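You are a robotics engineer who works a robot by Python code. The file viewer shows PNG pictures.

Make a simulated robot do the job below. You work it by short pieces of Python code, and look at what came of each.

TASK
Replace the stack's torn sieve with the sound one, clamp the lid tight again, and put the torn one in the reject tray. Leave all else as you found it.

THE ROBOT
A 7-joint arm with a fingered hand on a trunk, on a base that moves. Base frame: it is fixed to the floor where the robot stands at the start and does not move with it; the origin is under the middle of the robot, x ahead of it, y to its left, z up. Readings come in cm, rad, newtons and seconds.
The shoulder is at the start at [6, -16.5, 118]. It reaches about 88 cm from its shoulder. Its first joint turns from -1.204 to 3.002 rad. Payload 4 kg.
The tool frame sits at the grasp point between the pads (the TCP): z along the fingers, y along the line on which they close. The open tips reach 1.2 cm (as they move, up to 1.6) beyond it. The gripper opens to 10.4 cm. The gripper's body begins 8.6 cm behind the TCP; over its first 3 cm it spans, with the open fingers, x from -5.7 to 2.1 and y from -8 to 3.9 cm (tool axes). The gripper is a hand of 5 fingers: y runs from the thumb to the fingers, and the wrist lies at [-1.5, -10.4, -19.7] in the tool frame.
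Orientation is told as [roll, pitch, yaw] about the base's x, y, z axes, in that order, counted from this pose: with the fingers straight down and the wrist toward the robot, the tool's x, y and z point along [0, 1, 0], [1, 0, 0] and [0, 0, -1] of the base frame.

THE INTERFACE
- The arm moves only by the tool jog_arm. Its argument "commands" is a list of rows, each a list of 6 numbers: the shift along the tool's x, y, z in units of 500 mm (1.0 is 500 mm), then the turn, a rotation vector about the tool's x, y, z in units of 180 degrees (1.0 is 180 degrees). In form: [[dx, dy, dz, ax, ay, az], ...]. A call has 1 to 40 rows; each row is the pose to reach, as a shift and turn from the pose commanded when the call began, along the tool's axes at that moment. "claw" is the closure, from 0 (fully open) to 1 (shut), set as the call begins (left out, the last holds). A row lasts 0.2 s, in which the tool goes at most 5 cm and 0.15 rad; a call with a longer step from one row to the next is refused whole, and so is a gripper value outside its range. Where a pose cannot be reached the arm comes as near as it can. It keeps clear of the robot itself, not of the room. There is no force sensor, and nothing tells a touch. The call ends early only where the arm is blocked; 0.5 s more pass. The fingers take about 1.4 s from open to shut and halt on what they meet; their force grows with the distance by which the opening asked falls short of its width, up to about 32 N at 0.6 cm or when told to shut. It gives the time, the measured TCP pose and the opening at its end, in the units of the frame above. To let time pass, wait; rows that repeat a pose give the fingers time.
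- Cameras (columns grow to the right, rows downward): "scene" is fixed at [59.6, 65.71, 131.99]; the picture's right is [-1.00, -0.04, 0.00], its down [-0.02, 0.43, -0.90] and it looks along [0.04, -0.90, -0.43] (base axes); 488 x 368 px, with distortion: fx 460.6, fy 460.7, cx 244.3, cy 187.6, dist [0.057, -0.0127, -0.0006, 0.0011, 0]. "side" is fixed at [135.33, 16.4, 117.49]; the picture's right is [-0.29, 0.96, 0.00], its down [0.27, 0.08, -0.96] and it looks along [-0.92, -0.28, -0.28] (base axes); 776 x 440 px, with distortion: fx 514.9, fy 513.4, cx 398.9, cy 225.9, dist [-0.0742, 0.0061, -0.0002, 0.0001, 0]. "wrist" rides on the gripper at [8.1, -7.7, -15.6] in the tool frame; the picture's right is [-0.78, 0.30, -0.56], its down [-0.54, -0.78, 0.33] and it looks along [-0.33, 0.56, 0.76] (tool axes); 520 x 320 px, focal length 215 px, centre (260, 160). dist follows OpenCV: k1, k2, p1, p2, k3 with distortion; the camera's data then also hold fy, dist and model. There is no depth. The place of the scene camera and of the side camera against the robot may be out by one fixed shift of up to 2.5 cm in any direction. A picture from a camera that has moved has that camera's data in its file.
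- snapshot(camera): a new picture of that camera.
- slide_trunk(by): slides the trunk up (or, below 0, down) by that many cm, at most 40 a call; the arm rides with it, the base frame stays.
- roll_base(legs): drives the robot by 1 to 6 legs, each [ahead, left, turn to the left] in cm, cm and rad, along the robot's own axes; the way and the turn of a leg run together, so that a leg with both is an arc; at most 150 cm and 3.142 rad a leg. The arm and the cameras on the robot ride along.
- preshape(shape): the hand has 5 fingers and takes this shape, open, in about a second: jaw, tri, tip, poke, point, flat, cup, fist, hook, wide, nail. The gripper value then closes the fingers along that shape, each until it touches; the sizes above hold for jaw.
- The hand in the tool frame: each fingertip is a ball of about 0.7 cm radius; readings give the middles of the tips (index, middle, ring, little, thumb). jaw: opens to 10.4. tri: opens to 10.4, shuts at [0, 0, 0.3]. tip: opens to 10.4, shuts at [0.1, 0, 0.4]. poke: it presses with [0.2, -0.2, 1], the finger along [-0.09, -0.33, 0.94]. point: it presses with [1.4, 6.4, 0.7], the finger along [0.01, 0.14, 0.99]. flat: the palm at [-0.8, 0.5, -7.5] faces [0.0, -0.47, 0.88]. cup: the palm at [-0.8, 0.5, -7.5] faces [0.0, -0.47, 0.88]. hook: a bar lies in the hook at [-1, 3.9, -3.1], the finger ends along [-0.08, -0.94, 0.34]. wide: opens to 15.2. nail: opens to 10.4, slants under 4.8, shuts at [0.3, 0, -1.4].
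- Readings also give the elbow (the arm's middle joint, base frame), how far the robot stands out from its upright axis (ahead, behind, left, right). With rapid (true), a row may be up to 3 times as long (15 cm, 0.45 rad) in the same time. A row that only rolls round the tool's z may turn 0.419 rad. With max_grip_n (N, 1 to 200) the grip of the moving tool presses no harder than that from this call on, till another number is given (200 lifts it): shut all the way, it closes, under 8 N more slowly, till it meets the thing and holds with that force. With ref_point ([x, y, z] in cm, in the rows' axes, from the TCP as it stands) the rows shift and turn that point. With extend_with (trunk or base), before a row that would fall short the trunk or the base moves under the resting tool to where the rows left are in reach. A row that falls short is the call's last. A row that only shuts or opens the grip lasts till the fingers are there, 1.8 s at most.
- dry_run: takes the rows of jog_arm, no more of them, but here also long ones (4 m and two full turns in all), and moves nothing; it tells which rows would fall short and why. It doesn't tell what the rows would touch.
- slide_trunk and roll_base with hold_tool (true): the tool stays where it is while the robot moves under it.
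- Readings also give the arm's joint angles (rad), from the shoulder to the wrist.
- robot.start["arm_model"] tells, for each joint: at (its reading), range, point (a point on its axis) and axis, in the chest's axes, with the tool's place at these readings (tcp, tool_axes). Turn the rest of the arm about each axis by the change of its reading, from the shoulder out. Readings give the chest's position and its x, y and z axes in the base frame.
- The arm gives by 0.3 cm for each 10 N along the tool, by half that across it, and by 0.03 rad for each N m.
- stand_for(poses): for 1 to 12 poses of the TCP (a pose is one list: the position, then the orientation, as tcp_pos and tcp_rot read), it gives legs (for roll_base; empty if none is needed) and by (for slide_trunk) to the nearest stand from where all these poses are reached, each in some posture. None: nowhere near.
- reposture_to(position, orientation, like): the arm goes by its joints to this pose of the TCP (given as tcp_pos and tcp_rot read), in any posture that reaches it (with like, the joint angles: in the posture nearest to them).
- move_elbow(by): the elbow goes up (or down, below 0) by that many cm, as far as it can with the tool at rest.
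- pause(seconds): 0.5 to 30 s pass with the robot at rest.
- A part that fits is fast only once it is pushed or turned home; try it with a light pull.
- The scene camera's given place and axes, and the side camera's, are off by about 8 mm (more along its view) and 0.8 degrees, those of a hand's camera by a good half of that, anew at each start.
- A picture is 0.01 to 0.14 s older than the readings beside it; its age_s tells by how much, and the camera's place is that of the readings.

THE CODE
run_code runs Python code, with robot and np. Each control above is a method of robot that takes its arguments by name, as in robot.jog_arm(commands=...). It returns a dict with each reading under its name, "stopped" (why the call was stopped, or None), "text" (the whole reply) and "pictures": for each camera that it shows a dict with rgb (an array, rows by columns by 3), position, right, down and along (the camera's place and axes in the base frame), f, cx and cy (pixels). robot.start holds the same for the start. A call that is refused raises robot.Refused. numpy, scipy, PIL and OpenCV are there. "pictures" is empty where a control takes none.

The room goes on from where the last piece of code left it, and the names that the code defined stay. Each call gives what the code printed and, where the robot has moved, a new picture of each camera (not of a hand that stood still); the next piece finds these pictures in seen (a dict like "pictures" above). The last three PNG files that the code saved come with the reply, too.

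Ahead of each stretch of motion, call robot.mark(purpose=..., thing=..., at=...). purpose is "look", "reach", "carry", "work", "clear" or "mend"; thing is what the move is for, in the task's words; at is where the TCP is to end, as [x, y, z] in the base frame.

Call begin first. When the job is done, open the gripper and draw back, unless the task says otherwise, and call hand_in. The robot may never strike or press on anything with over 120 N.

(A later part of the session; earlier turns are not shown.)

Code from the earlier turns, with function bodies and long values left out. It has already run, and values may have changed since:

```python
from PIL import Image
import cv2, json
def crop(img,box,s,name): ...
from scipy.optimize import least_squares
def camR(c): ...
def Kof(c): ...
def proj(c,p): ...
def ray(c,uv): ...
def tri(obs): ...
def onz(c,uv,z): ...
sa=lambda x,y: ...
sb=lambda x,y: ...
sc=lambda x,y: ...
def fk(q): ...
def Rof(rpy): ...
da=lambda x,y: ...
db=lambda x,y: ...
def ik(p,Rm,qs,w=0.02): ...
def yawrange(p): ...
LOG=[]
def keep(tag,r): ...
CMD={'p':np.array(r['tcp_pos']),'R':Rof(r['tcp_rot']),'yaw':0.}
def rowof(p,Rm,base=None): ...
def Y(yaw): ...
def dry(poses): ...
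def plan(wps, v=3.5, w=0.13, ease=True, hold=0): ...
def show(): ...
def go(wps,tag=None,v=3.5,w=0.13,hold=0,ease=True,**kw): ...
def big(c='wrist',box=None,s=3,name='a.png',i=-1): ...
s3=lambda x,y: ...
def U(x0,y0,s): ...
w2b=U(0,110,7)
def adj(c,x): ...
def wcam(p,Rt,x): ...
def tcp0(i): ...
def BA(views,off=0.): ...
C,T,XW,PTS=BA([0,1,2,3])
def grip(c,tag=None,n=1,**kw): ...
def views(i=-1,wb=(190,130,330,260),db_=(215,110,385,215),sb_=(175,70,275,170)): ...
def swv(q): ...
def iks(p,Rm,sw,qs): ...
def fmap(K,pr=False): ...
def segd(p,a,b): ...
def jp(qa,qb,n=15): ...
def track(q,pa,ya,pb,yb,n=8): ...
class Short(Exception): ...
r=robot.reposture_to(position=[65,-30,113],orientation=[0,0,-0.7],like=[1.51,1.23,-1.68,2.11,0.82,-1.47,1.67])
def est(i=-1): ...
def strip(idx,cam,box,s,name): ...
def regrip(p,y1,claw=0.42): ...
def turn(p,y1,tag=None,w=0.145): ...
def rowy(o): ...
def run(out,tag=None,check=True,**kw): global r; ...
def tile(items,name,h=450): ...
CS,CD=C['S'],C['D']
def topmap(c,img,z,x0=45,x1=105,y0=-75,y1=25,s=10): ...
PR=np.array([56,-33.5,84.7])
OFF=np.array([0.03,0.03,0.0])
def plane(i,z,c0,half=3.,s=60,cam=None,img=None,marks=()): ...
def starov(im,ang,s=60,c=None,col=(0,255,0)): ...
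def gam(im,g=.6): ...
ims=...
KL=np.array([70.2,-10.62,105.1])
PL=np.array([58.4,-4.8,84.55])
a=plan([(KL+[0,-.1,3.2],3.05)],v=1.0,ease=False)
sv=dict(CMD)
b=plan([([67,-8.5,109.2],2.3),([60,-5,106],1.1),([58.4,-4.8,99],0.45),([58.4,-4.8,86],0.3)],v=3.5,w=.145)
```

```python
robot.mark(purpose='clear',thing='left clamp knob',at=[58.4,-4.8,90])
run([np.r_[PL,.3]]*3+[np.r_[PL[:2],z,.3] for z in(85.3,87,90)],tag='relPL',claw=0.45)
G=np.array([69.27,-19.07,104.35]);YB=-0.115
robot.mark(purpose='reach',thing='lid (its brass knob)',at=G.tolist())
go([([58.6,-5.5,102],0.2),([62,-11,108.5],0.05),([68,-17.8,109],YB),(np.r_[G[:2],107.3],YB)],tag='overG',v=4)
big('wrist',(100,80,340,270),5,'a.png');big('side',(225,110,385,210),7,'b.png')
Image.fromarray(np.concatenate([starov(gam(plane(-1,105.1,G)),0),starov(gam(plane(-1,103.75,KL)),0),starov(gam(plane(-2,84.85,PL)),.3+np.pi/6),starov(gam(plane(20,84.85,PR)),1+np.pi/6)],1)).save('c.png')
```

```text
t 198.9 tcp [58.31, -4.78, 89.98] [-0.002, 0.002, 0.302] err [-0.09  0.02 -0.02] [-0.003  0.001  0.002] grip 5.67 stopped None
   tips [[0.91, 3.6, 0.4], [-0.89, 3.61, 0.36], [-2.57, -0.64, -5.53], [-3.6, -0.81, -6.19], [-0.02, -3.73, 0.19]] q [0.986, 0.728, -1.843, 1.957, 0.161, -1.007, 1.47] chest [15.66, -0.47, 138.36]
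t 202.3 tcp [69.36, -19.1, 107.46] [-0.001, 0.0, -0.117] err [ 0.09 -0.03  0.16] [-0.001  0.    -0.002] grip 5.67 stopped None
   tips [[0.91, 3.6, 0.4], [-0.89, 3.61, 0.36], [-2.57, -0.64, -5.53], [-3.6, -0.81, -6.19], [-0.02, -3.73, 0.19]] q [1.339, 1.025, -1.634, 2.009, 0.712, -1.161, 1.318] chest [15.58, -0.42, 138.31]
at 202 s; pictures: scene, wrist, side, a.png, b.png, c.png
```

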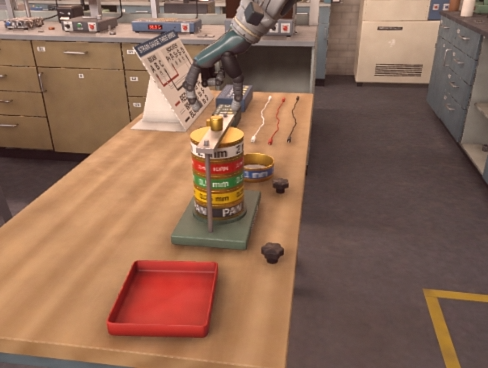

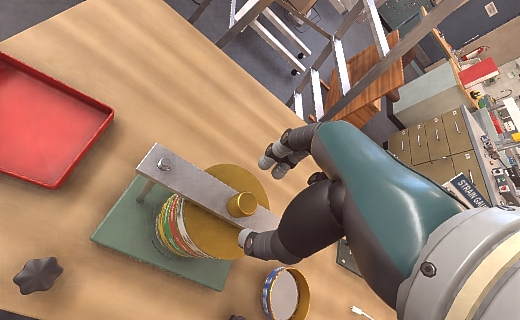

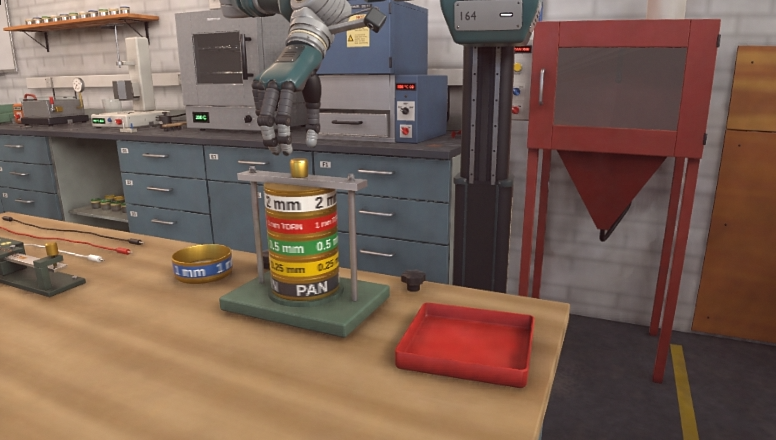

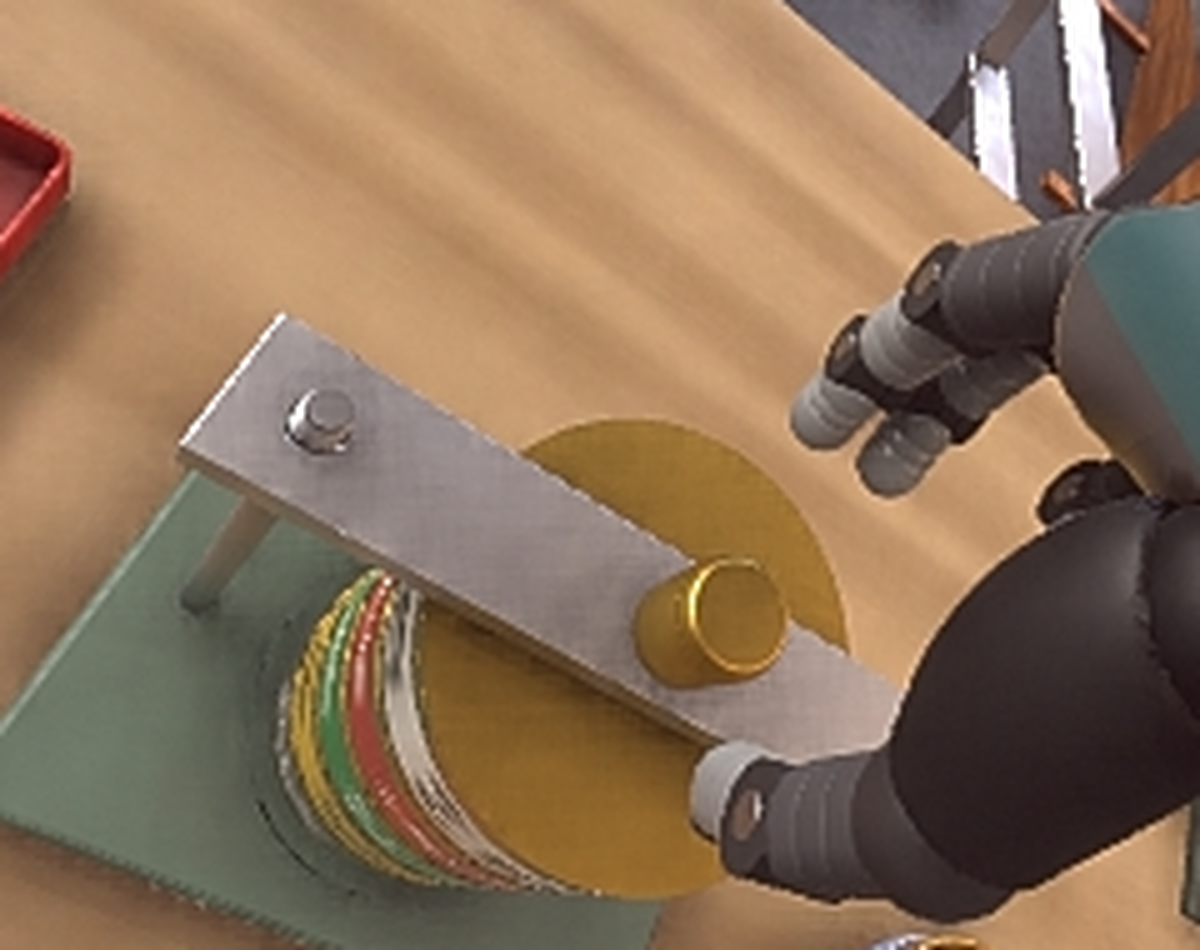

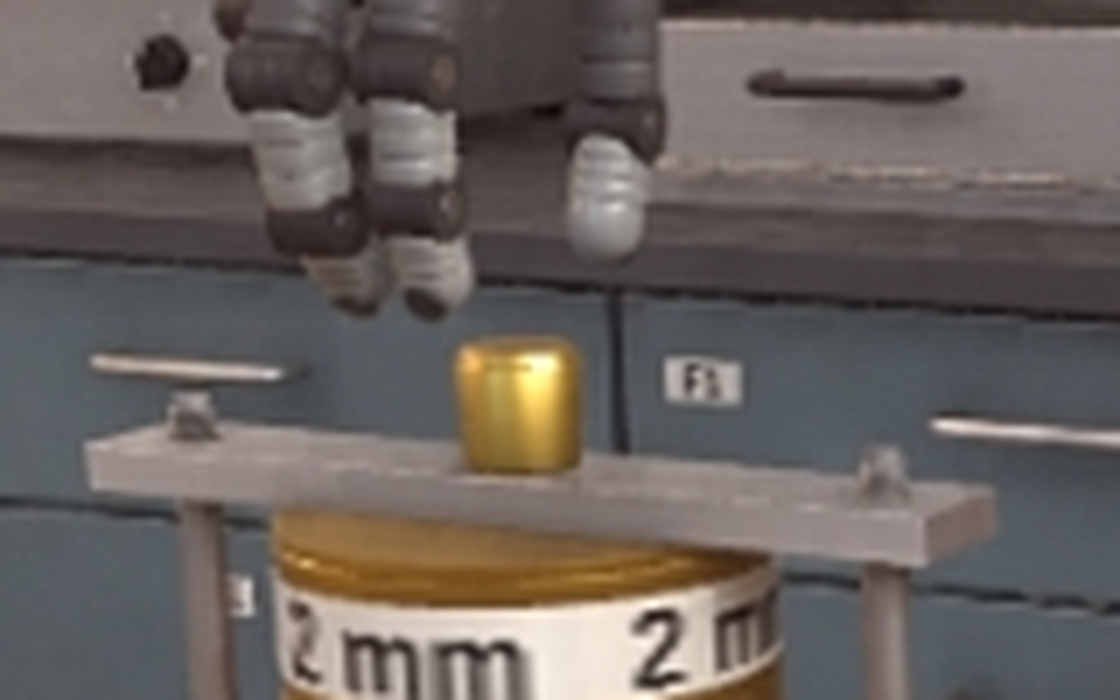

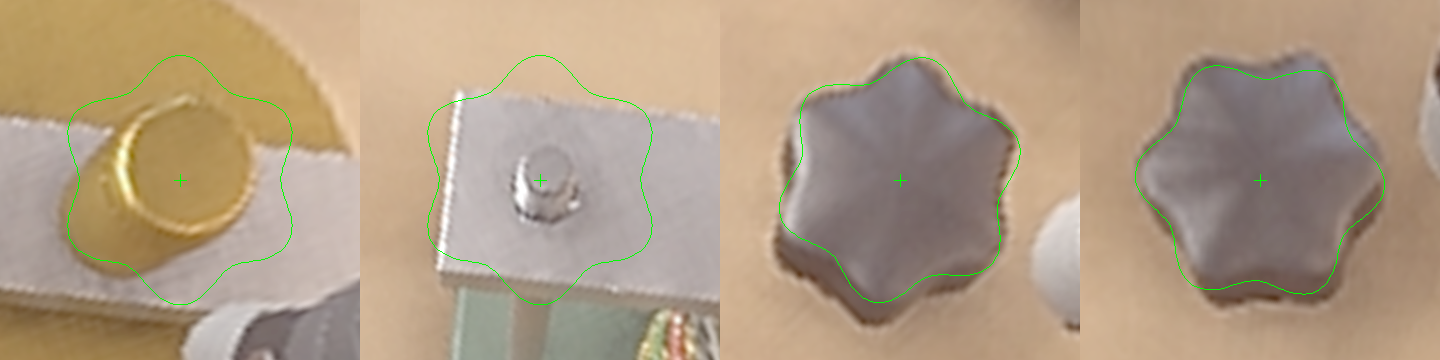

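```python
G=np.array([69.3,-19.1,104.3])
go([(G,YB)],v=1.6)
grip(1.0,'gripG')
assert 0.8<r['grip_width']<2.8
robot.mark(purpose='carry',thing='lid: lift it off the rods and set it on the table',at=[61.5,9,86.3])
go([(G+[0,0,1.2],YB)],tag='liftG1',v=.4,ease=False)
strip([-2,-1],'side',(230,135,375,215),5,'a.png');strip([-2,-1],'wrist',(120,110,310,270),4,'b.png');strip([-2,-1],'scene',(180,95,260,170),8,'c.png')
```

```text
t 203.2 tcp [69.21, -19.25, 104.5] [0.003, 0.003, -0.117] err [-0.09 -0.15  0.2 ] [ 0.003  0.003 -0.002] grip 5.67 stopped None
   tips [[0.91, 3.6, 0.4], [-0.89, 3.61, 0.36], [-2.57, -0.64, -5.53], [-3.6, -0.81, -6.19], [-0.02, -3.73, 0.19]] q [1.274, 1.011, -1.648, 1.976, 0.641, -1.115, 1.347] chest [15.58, -0.42, 138.31]
t 205.7 tcp [69.11, -19.59, 104.39] [0.002, 0.002, -0.121] err [-0.19 -0.49  0.09] [ 0.002  0.002 -0.006] grip 1.11 stopped None
   tips [[1.08, 1.5, 0.42], [-0.97, 0.06, -0.24], [-2.45, -0.74, -6.01], [-3.64, -0.84, -6.61], [-0.25, -0.95, 0.12]] q [1.274, 1.012, -1.648, 1.974, 0.641, -1.117, 1.347] chest [15.6, -0.57, 138.23]
t 207.0 tcp [69.35, -19.98, 105.15] [-0.011, 0.002, -0.129] err [ 0.05 -0.88 -0.35] [-0.011  0.003 -0.014] grip 0.01 stopped None
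   tips [[0.89, 1.1, 0.47], [-1.02, -0.31, 0.08], [-2.47, -0.41, -6.45], [-3.63, -0.51, -7.01], [-0.23, -0.85, 0.18]] q [1.288, 1.014, -1.639, 1.986, 0.654, -1.15, 1.342] chest [15.77, -0.97, 138.19]
at 207 s; pictures: scene, wrist, side, a.png, b.png, c.png
```

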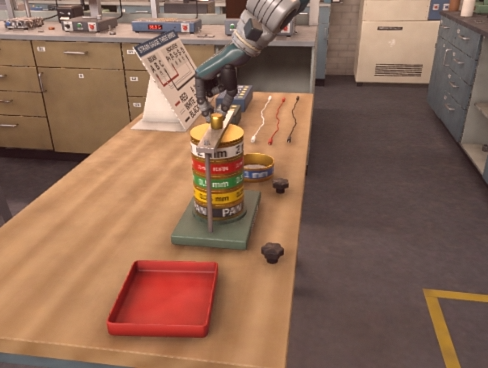

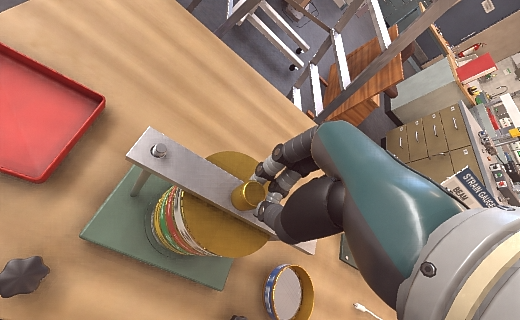

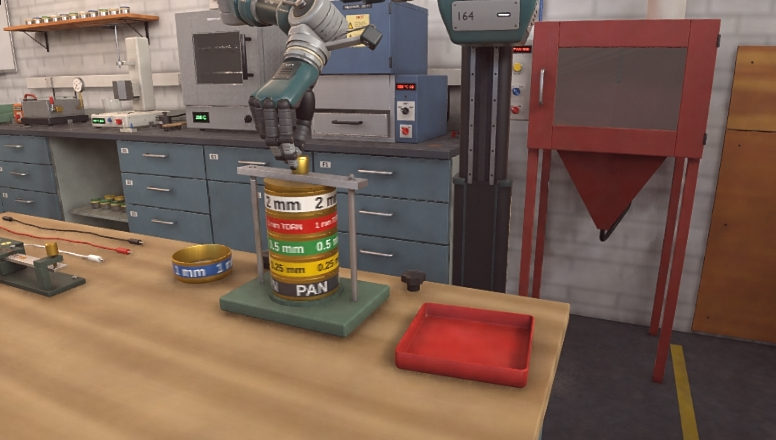

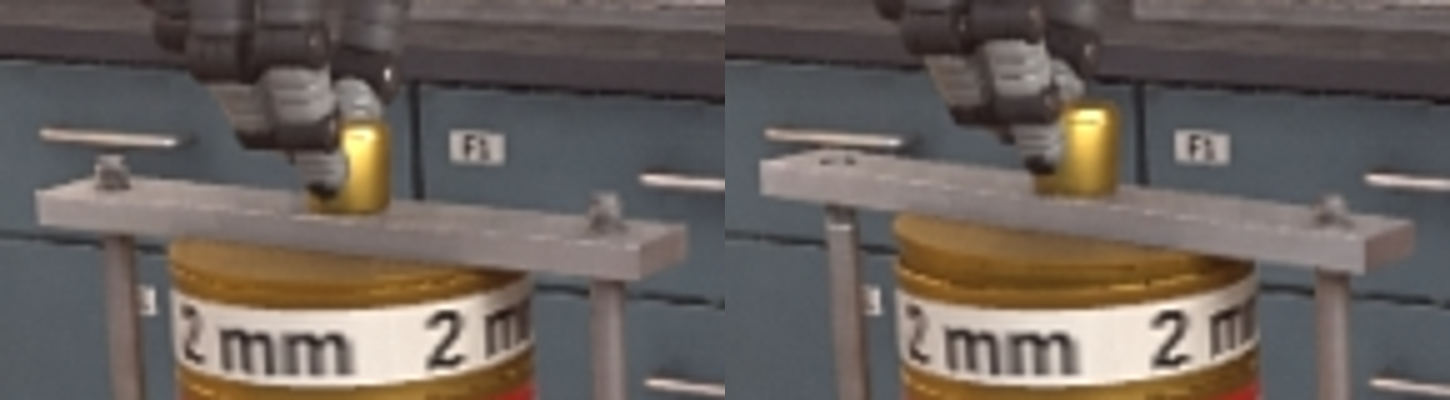

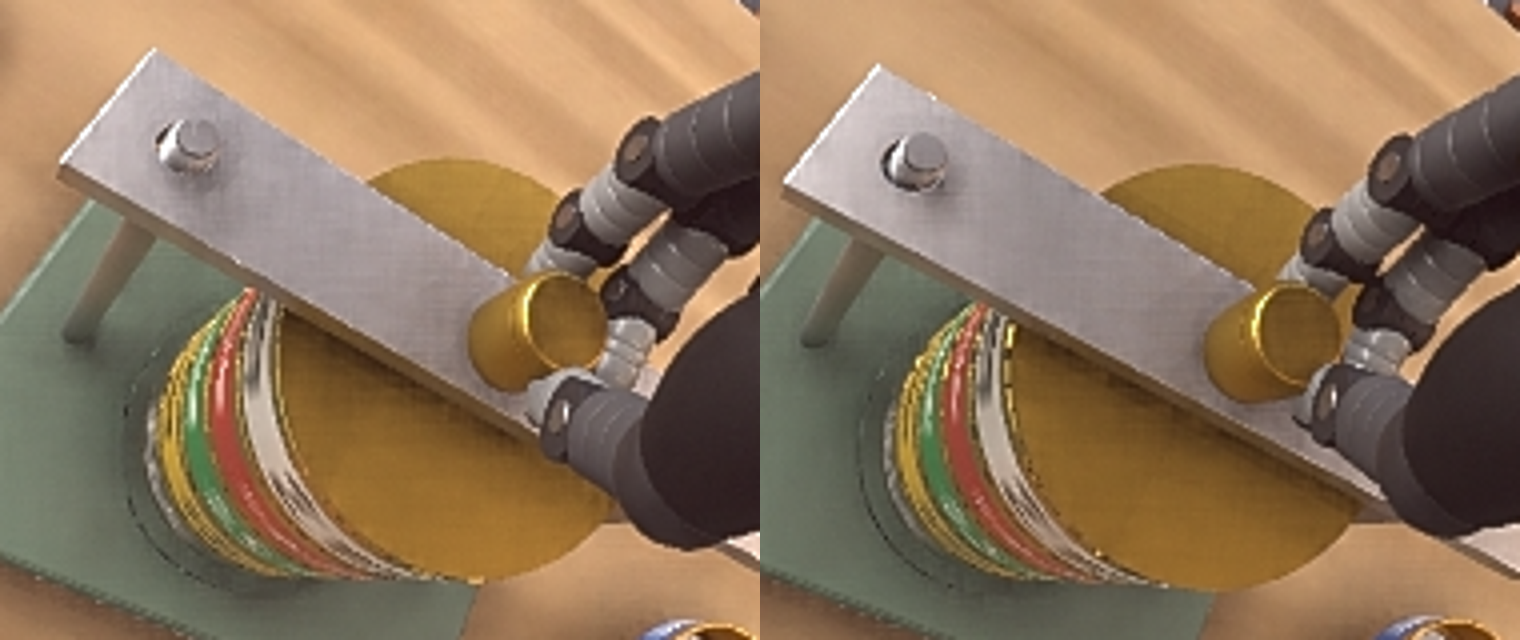

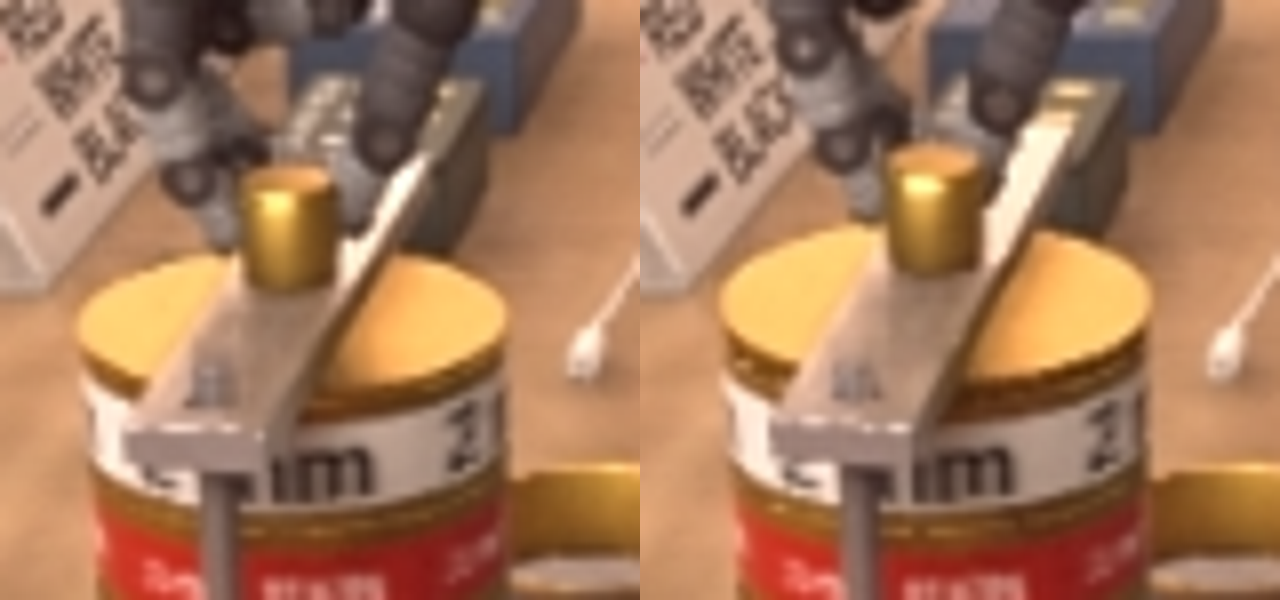

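```python
robot.mark(purpose='mend',thing='lid: set it back and grip it anew',at=G.tolist())
go([(G+[0,-.4,0],YB)],v=.6,ease=False)
run([np.r_[G+[0,-.3,0],YB]]*2+[np.r_[G,YB]]*2,tag='reopenG',claw=0.45)
strip([-4,-1],'side',(230,135,375,215),5,'a.png');strip([-4,-1],'wrist',(120,110,310,270),4,'b.png');strip([-4,-1],'scene',(180,95,260,170),8,'c.png')
```

```text
t 208.1 tcp [69.93, -19.65, 104.84] [-0.002, -0.012, -0.12] err [ 0.63 -0.15  0.54] [-0.003 -0.012 -0.005] grip 0.0 stopped None
   tips [[0.77, 0.3, 0.25], [-1.13, -1.74, -0.77], [-2.49, -0.41, -6.57], [-3.63, -0.51, -7.01], [0.14, 2.33, -1.28]] q [1.309, 1.016, -1.67, 1.976, 0.644, -1.112, 1.356] chest [15.97, -0.52, 138.06]
t 210.0 tcp [69.36, -19.1, 104.54] [0.002, 0.0, -0.116] err [0.06 0.   0.24] [ 0.002 -0.    -0.001] grip 5.89 stopped None
   tips [[0.81, 3.5, 0.43], [-0.93, 3.63, 0.37], [-2.5, -0.73, -5.53], [-3.53, -0.74, -6.24], [0.05, -3.78, 0.35]] q [1.302, 1.009, -1.674, 1.977, 0.649, -1.114, 1.358] chest [15.52, -0.45, 138.02]
at 210 s; pictures: scene, wrist, side, a.png, b.png, c.png
```

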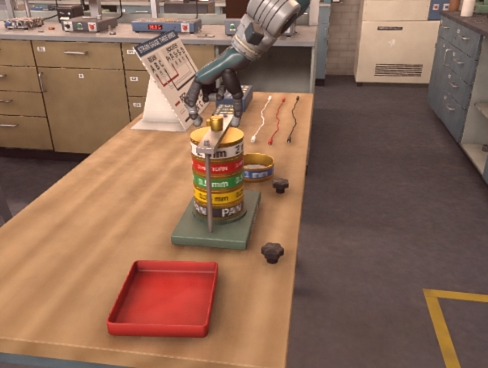

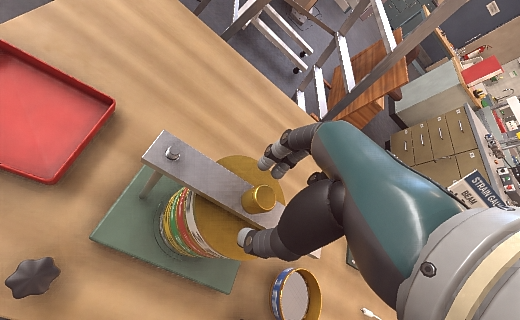

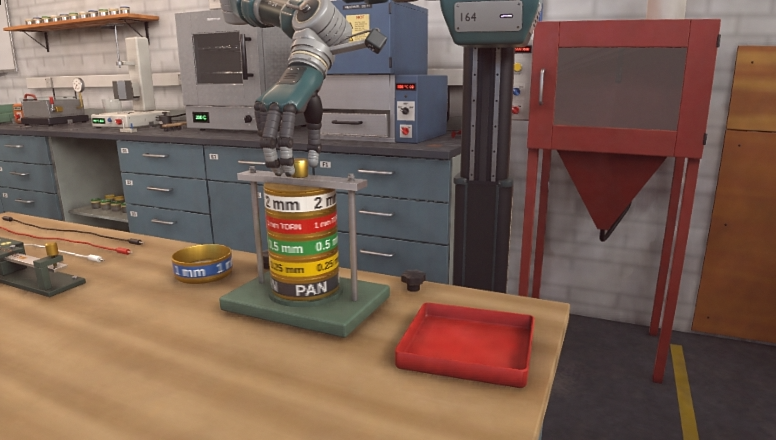

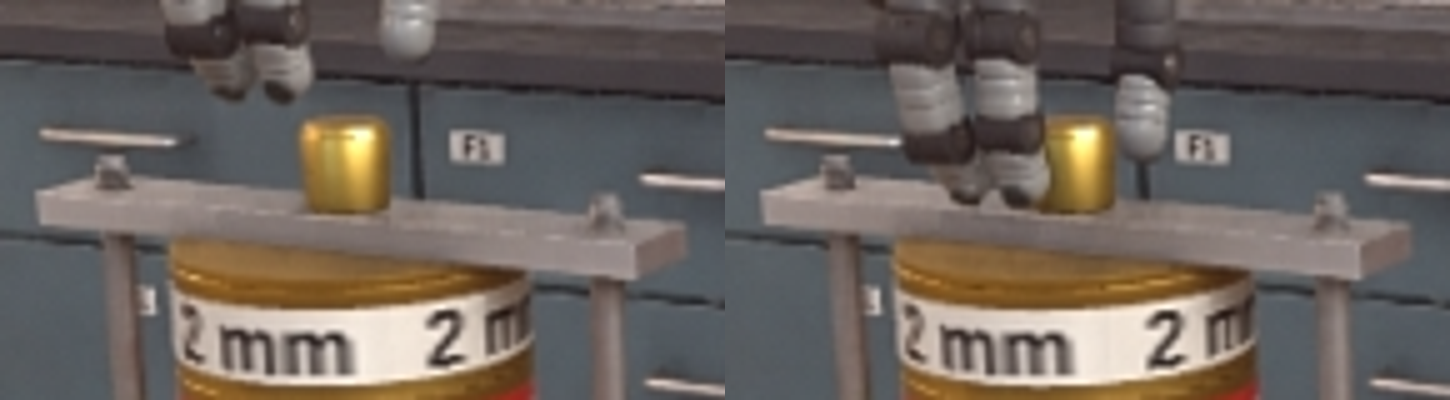

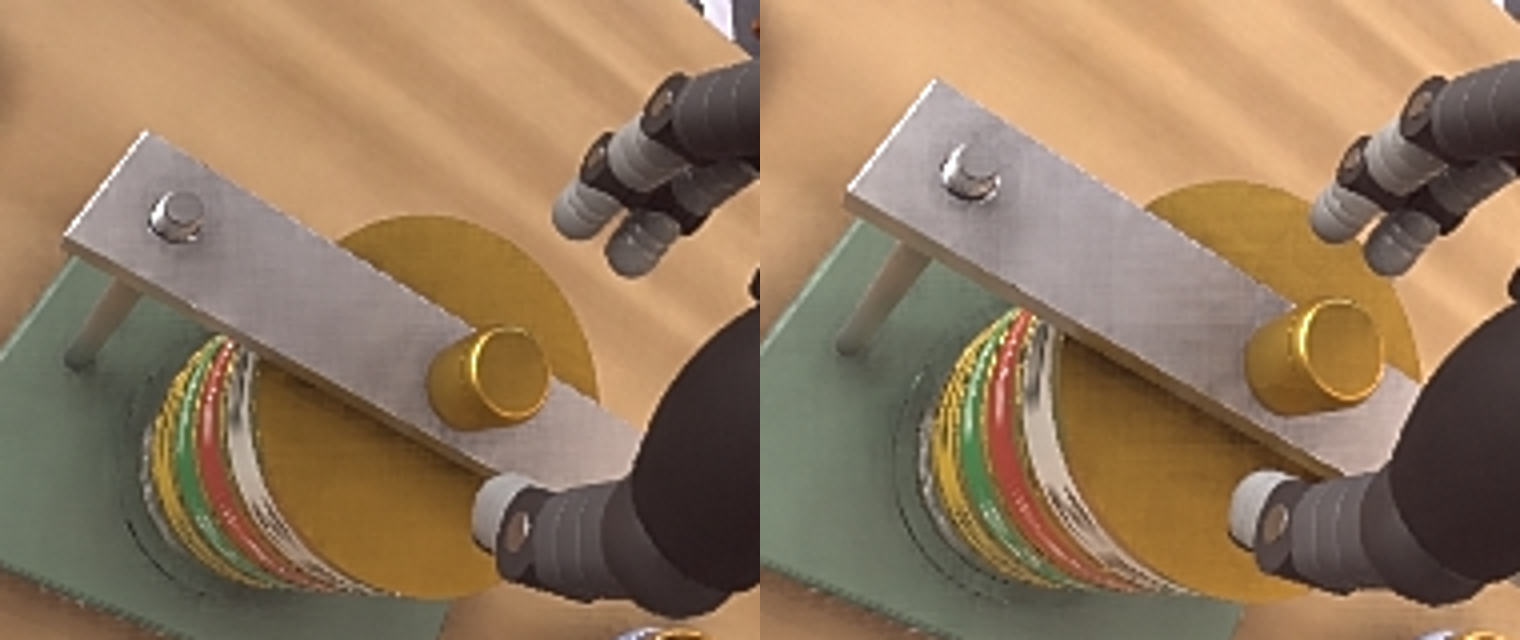

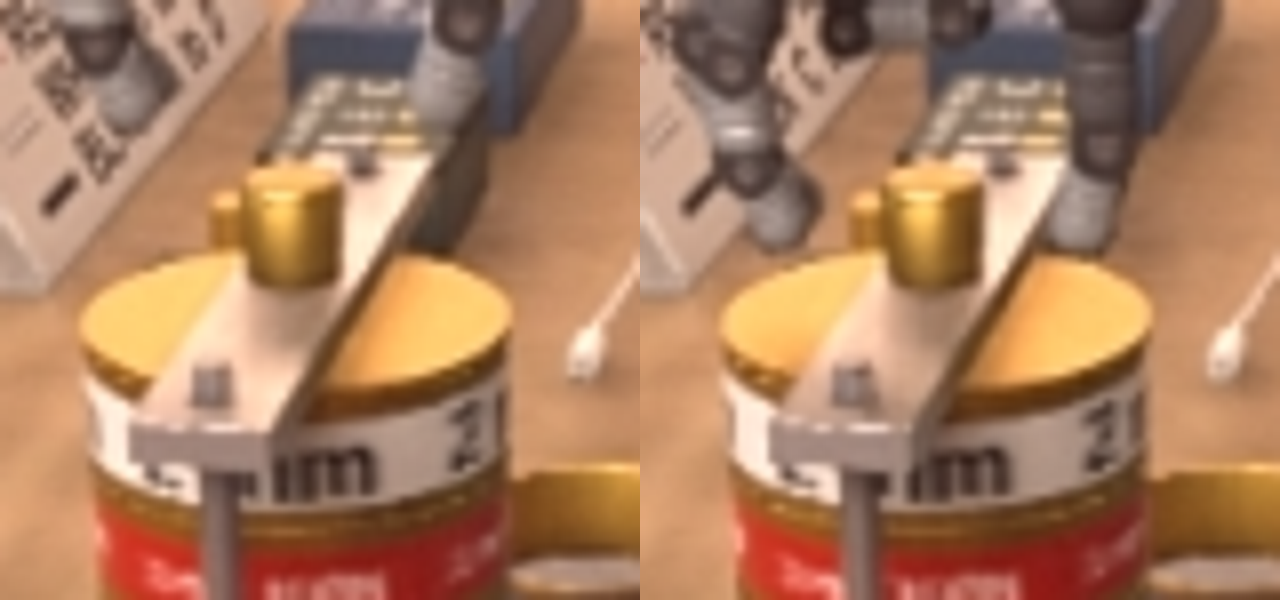

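```python
from scipy.ndimage import map_coordinates,gaussian_filter
def circ(c,rad,z,t): return np.c_[c[0]+rad*np.cos(t),c[1]+rad*np.sin(t),np.full(len(t),z)]
def cdist(cam,par,uvs):
    t=np.linspace(0,2*np.pi,721);e=proj(cam,circ(par[:2],par[2],par[3],t));out=[]
    cen=e.mean(0)
    for uv in uvs:
        k=np.argmin(((e[:-1]-uv)**2).sum(1));tg=e[k+1]-e[k-1 if k else -2];n=np.array([tg[1],-tg[0]]);n/=np.linalg.norm(n)
        if n@(e[k]-cen)<0:n=-n
        out.append((np.array(uv)-e[k])@n)
    return np.array(out)
def fitc(obs,p0,fix={}):
    def f(p):
        return np.concatenate([cdist(c,p,np.array(u)) for c,u in obs]+[[(p[k]-v)*300] for k,v in fix.items()])
    s=least_squares(f,p0,loss='soft_l1',diff_step=1e-5);return s.x,s.fun
iG=[i for i,L in enumerate(LOG) if L['tag']=='overG'][0]
ug=U(100,80,5);us=U(230,135,5);uc=U(180,95,8)
obs=[(C[2],[w2b(*p) for p in[(690,139),(400,258),(1025,325),(332,470),(680,693),(1025,510),(450,625),(900,640)]]),
(est(iG)[2],[ug(*p) for p in[(520,455),(630,418),(760,465),(845,630),(425,600),(500,830),(650,898)]]),
(CS,[uc(*p) for p in[(80,325),(512,320),(400,256),(200,256),(330,398),(130,372),(460,372)]]),(CD,[us(168,258),us(350,283)])]
print(fitc(obs,[69.3,-19.1,5.2,101.5]))
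cG=est(iG)[2]
print(tri([(cG,ug(182,445)),(CS,uc(272,428)),(CD,us(688,226))]),tri([(cG,ug(283,314)),(CS,uc(130,425)),(CD,us(637,245))]),tri([(CS,uc(130,462)),(CD,us(636,279))]))
def tooloverlay(i,pts,box,s,name):
    c=wcam(np.zeros(3),np.eye(3),XW);im=np.array(Image.fromarray(LOG[i]['pics']['wrist']['rgb']).crop(box).resize(((box[2]-box[0])*s,(box[3]-box[1])*s),Image.LANCZOS))
    for p in pts:
        uv=(proj(c,p)+.5-box[:2])*s
        for u in uv:cv2.circle(im,tuple(int(x) for x in u),1,(0,255,0),-1)
    Image.fromarray(im).save(name)
t=np.linspace(0,2*np.pi,40)
tooloverlay(-1,[circ([0,0],1.2,-.6,t),circ([0,0],1.2,1.75,t),np.array(r['fingertips'])],np.array([220,140,310,260]),8,'a.png')
```

```text
(array([ 69.3984146 , -19.19463233,   5.21603   , 101.62443453]), array([-0.52874367, -0.88116368, -0.84822794,  0.08912271,  0.64651217,
        0.52203954,  0.06358672,  1.08974231,  0.1777203 ,  1.07199841,
        1.45458377,  0.15057879,  0.17021444, -2.22141906, -1.03048012,
       -0.27214756,  0.63225525,  0.10044366,  0.37153143,  0.77730278,
       -0.08910717,  1.06830834, -0.90134393,  0.02765652]))
(array([ 68.91702152,  -8.90185342, 102.70918541]), [array([-0.8,  1.1]), array([-0.6,  0.2]), array([-0.3, -0.5])]) (array([ 72.03662067,  -9.20886924, 102.70856478]), [array([-0.9,  0.8]), array([-0.5, -0.2]), array([-0.3, -0.1])]) (array([ 72.00453031,  -9.2408624 , 101.77647183]), [array([0. , 0.1]), array([-0.1, -0.1])])
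at 210 s; pictures: a.png
```

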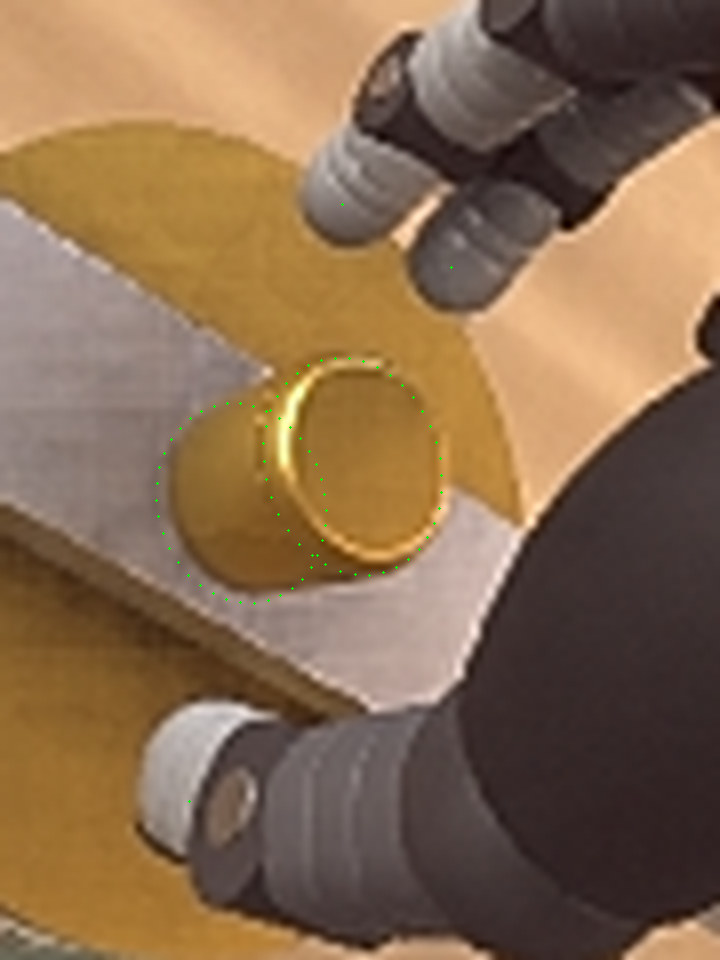

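```python
GB=np.array([69.28,-19.12,102.6])
go([(GB,YB)],tag='atBar',v=.7,ease=False)
grip(1.0,'gripBar',max_grip_n=20)
strip([-2,-1],'side',(260,140,340,200),9,'a.png');strip([-2,-1],'wrist',(200,130,310,260),6,'b.png');strip([-2,-1],'scene',(185,95,255,155),10,'c.png')
```

```text
t 210.9 tcp [69.25, -19.15, 102.83] [0.002, 0.0, -0.116] err [-0.03 -0.03  0.23] [ 0.002 -0.    -0.001] grip 5.89 stopped None
   tips [[0.81, 3.5, 0.43], [-0.93, 3.63, 0.37], [-2.5, -0.73, -5.53], [-3.53, -0.74, -6.24], [0.0, -3.7, 0.33]] q [1.265, 0.998, -1.679, 1.955, 0.609, -1.087, 1.375] chest [15.49, -0.47, 138.03]
t 211.6 tcp [69.23, -19.12, 102.82] [0.002, 0.002, -0.116] err [-0.05  0.    0.22] [ 0.002  0.002 -0.001] grip 4.73 stopped None
   tips [[0.83, 2.74, 0.38], [-0.89, 2.87, 0.41], [-2.5, -0.73, -5.53], [-3.53, -0.74, -6.24], [-0.03, -3.48, 0.25]] q [1.267, 0.998, -1.679, 1.953, 0.614, -1.087, 1.372] chest [15.58, -0.34, 137.98]
at 212 s; pictures: scene, wrist, side, a.png, b.png, c.png
```

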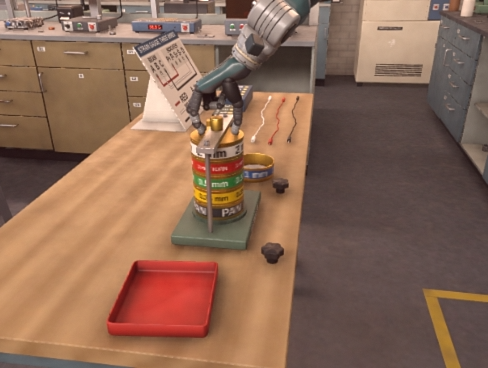

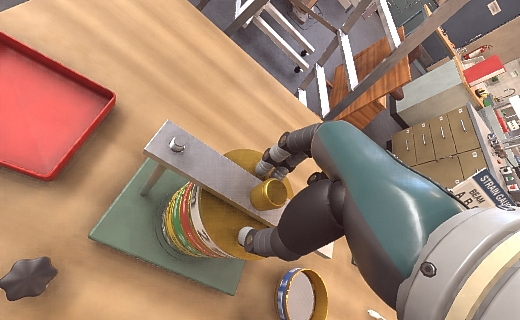

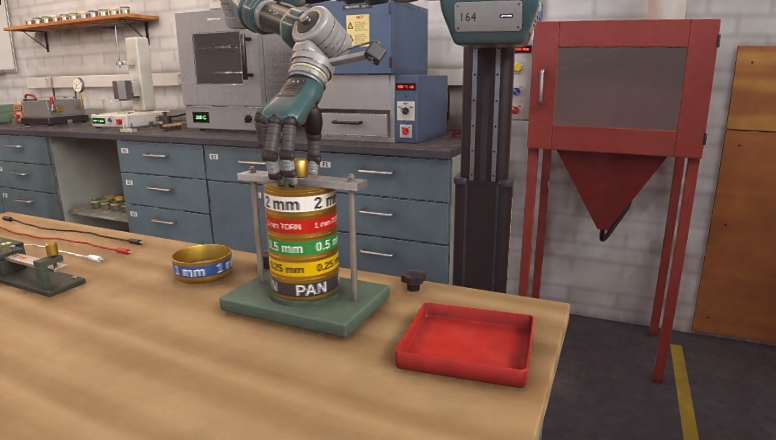

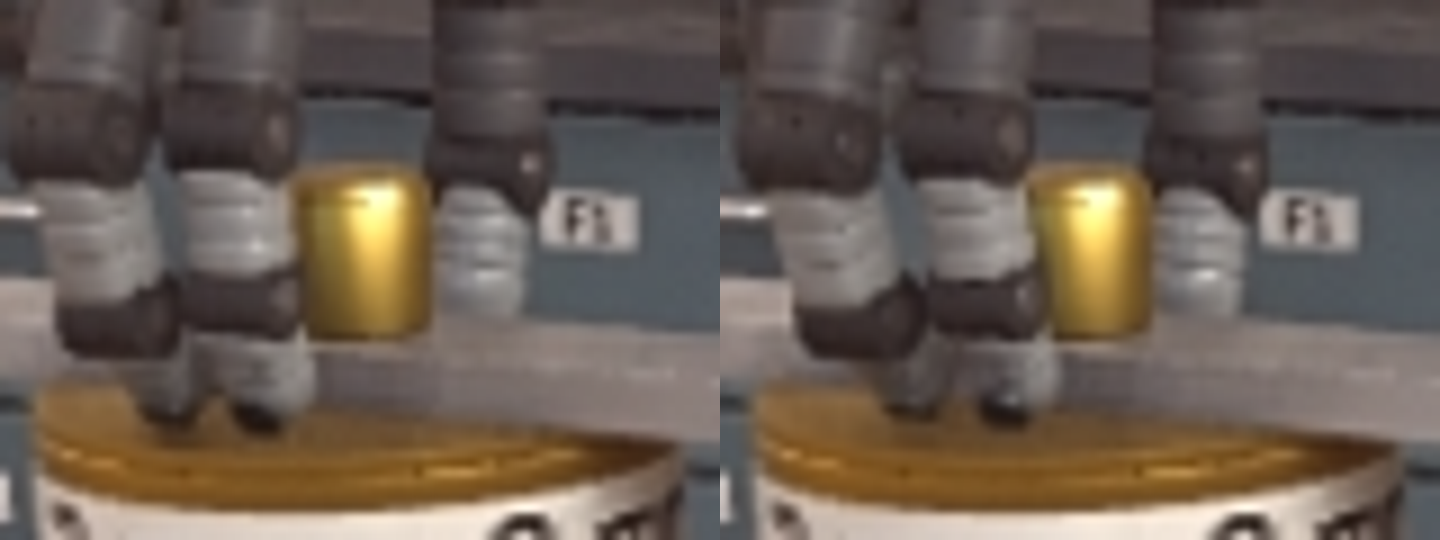

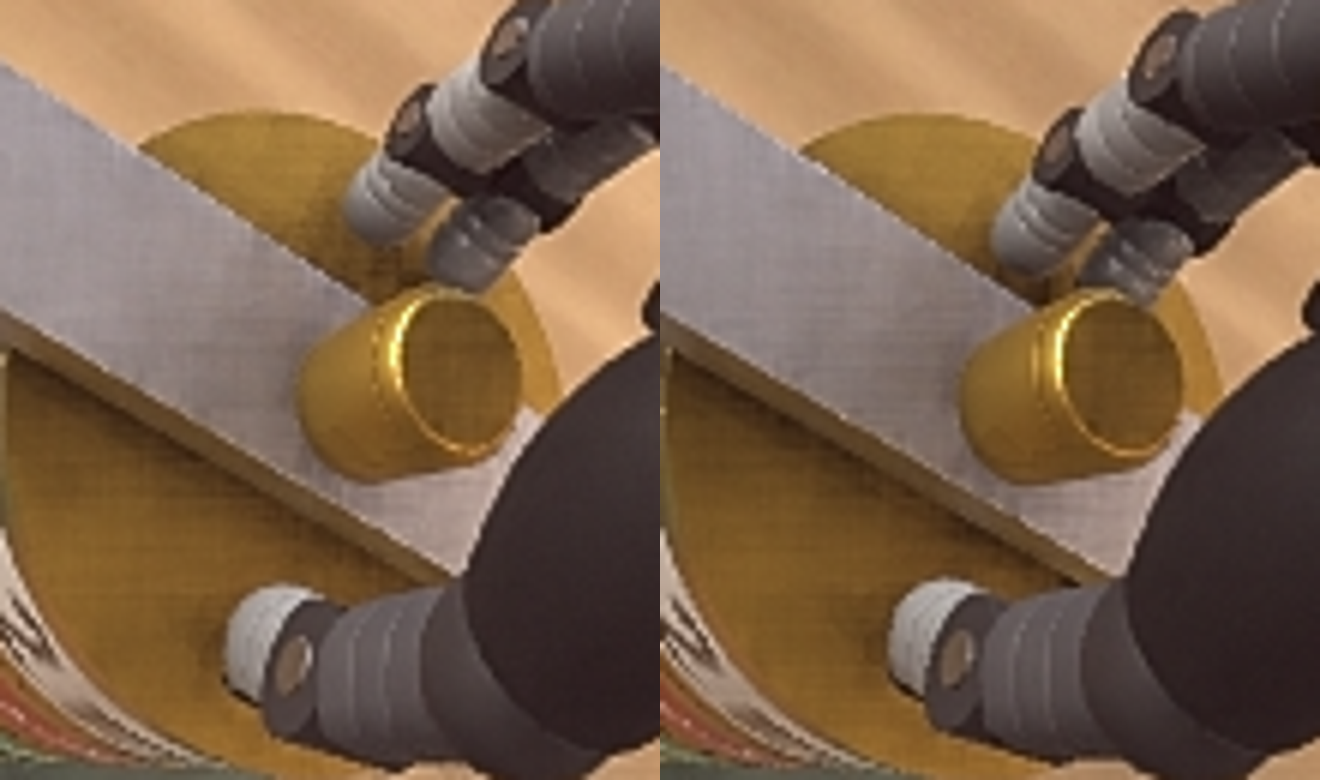

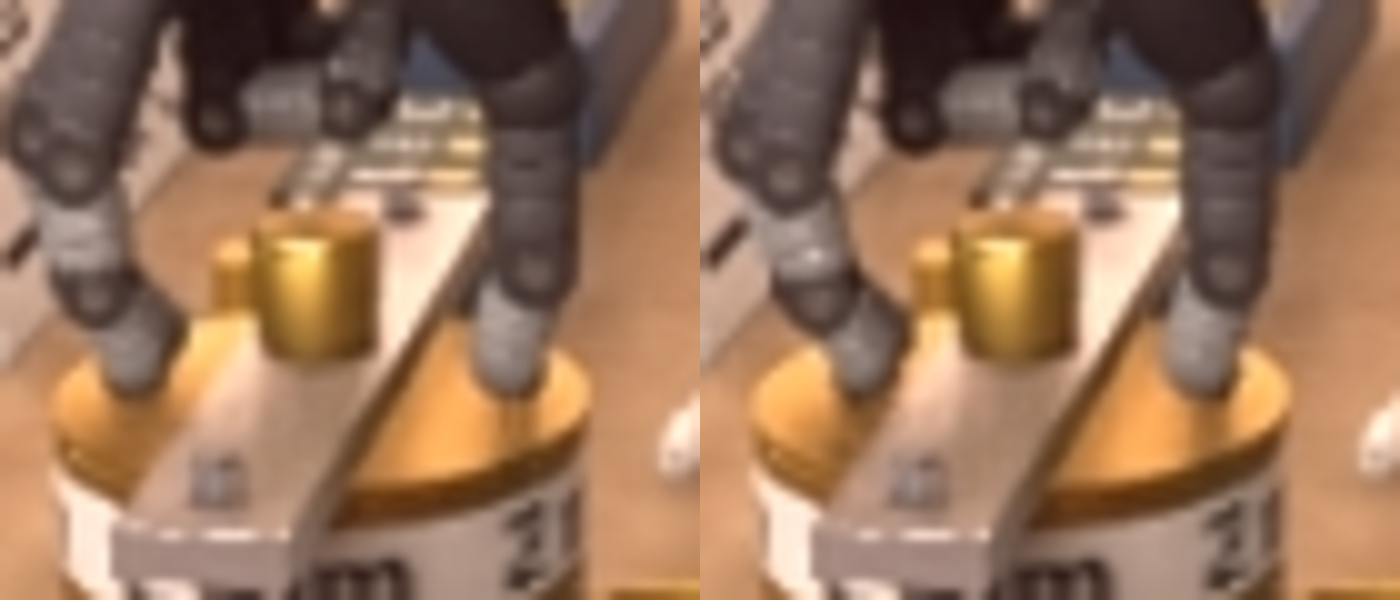

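```python
GB=np.array([69.28,-19.12,102.76])
run([np.r_[GB,YB]]*5,'gripBar2',claw=1.0)
strip([-2,-1],'side',(260,140,340,200),9,'a.png');strip([-2,-1],'wrist',(200,130,310,260),6,'b.png');strip([-2,-1],'scene',(185,95,255,155),10,'c.png')
```

```text
t 213.1 tcp [69.22, -19.14, 102.85] [0.002, 0.003, -0.116] err [-0.06 -0.02  0.09] [ 0.002  0.003 -0.001] grip 2.57 stopped None
   tips [[0.85, 2.12, 0.46], [-0.89, 2.09, 0.49], [-2.55, -0.59, -5.75], [-3.61, -0.81, -6.33], [0.02, -2.0, 0.28]] q [1.269, 0.998, -1.677, 1.953, 0.62, -1.089, 1.368] chest [15.59, -0.34, 137.97]
at 213 s; pictures: scene, wrist, side, a.png, b.png, c.png
```

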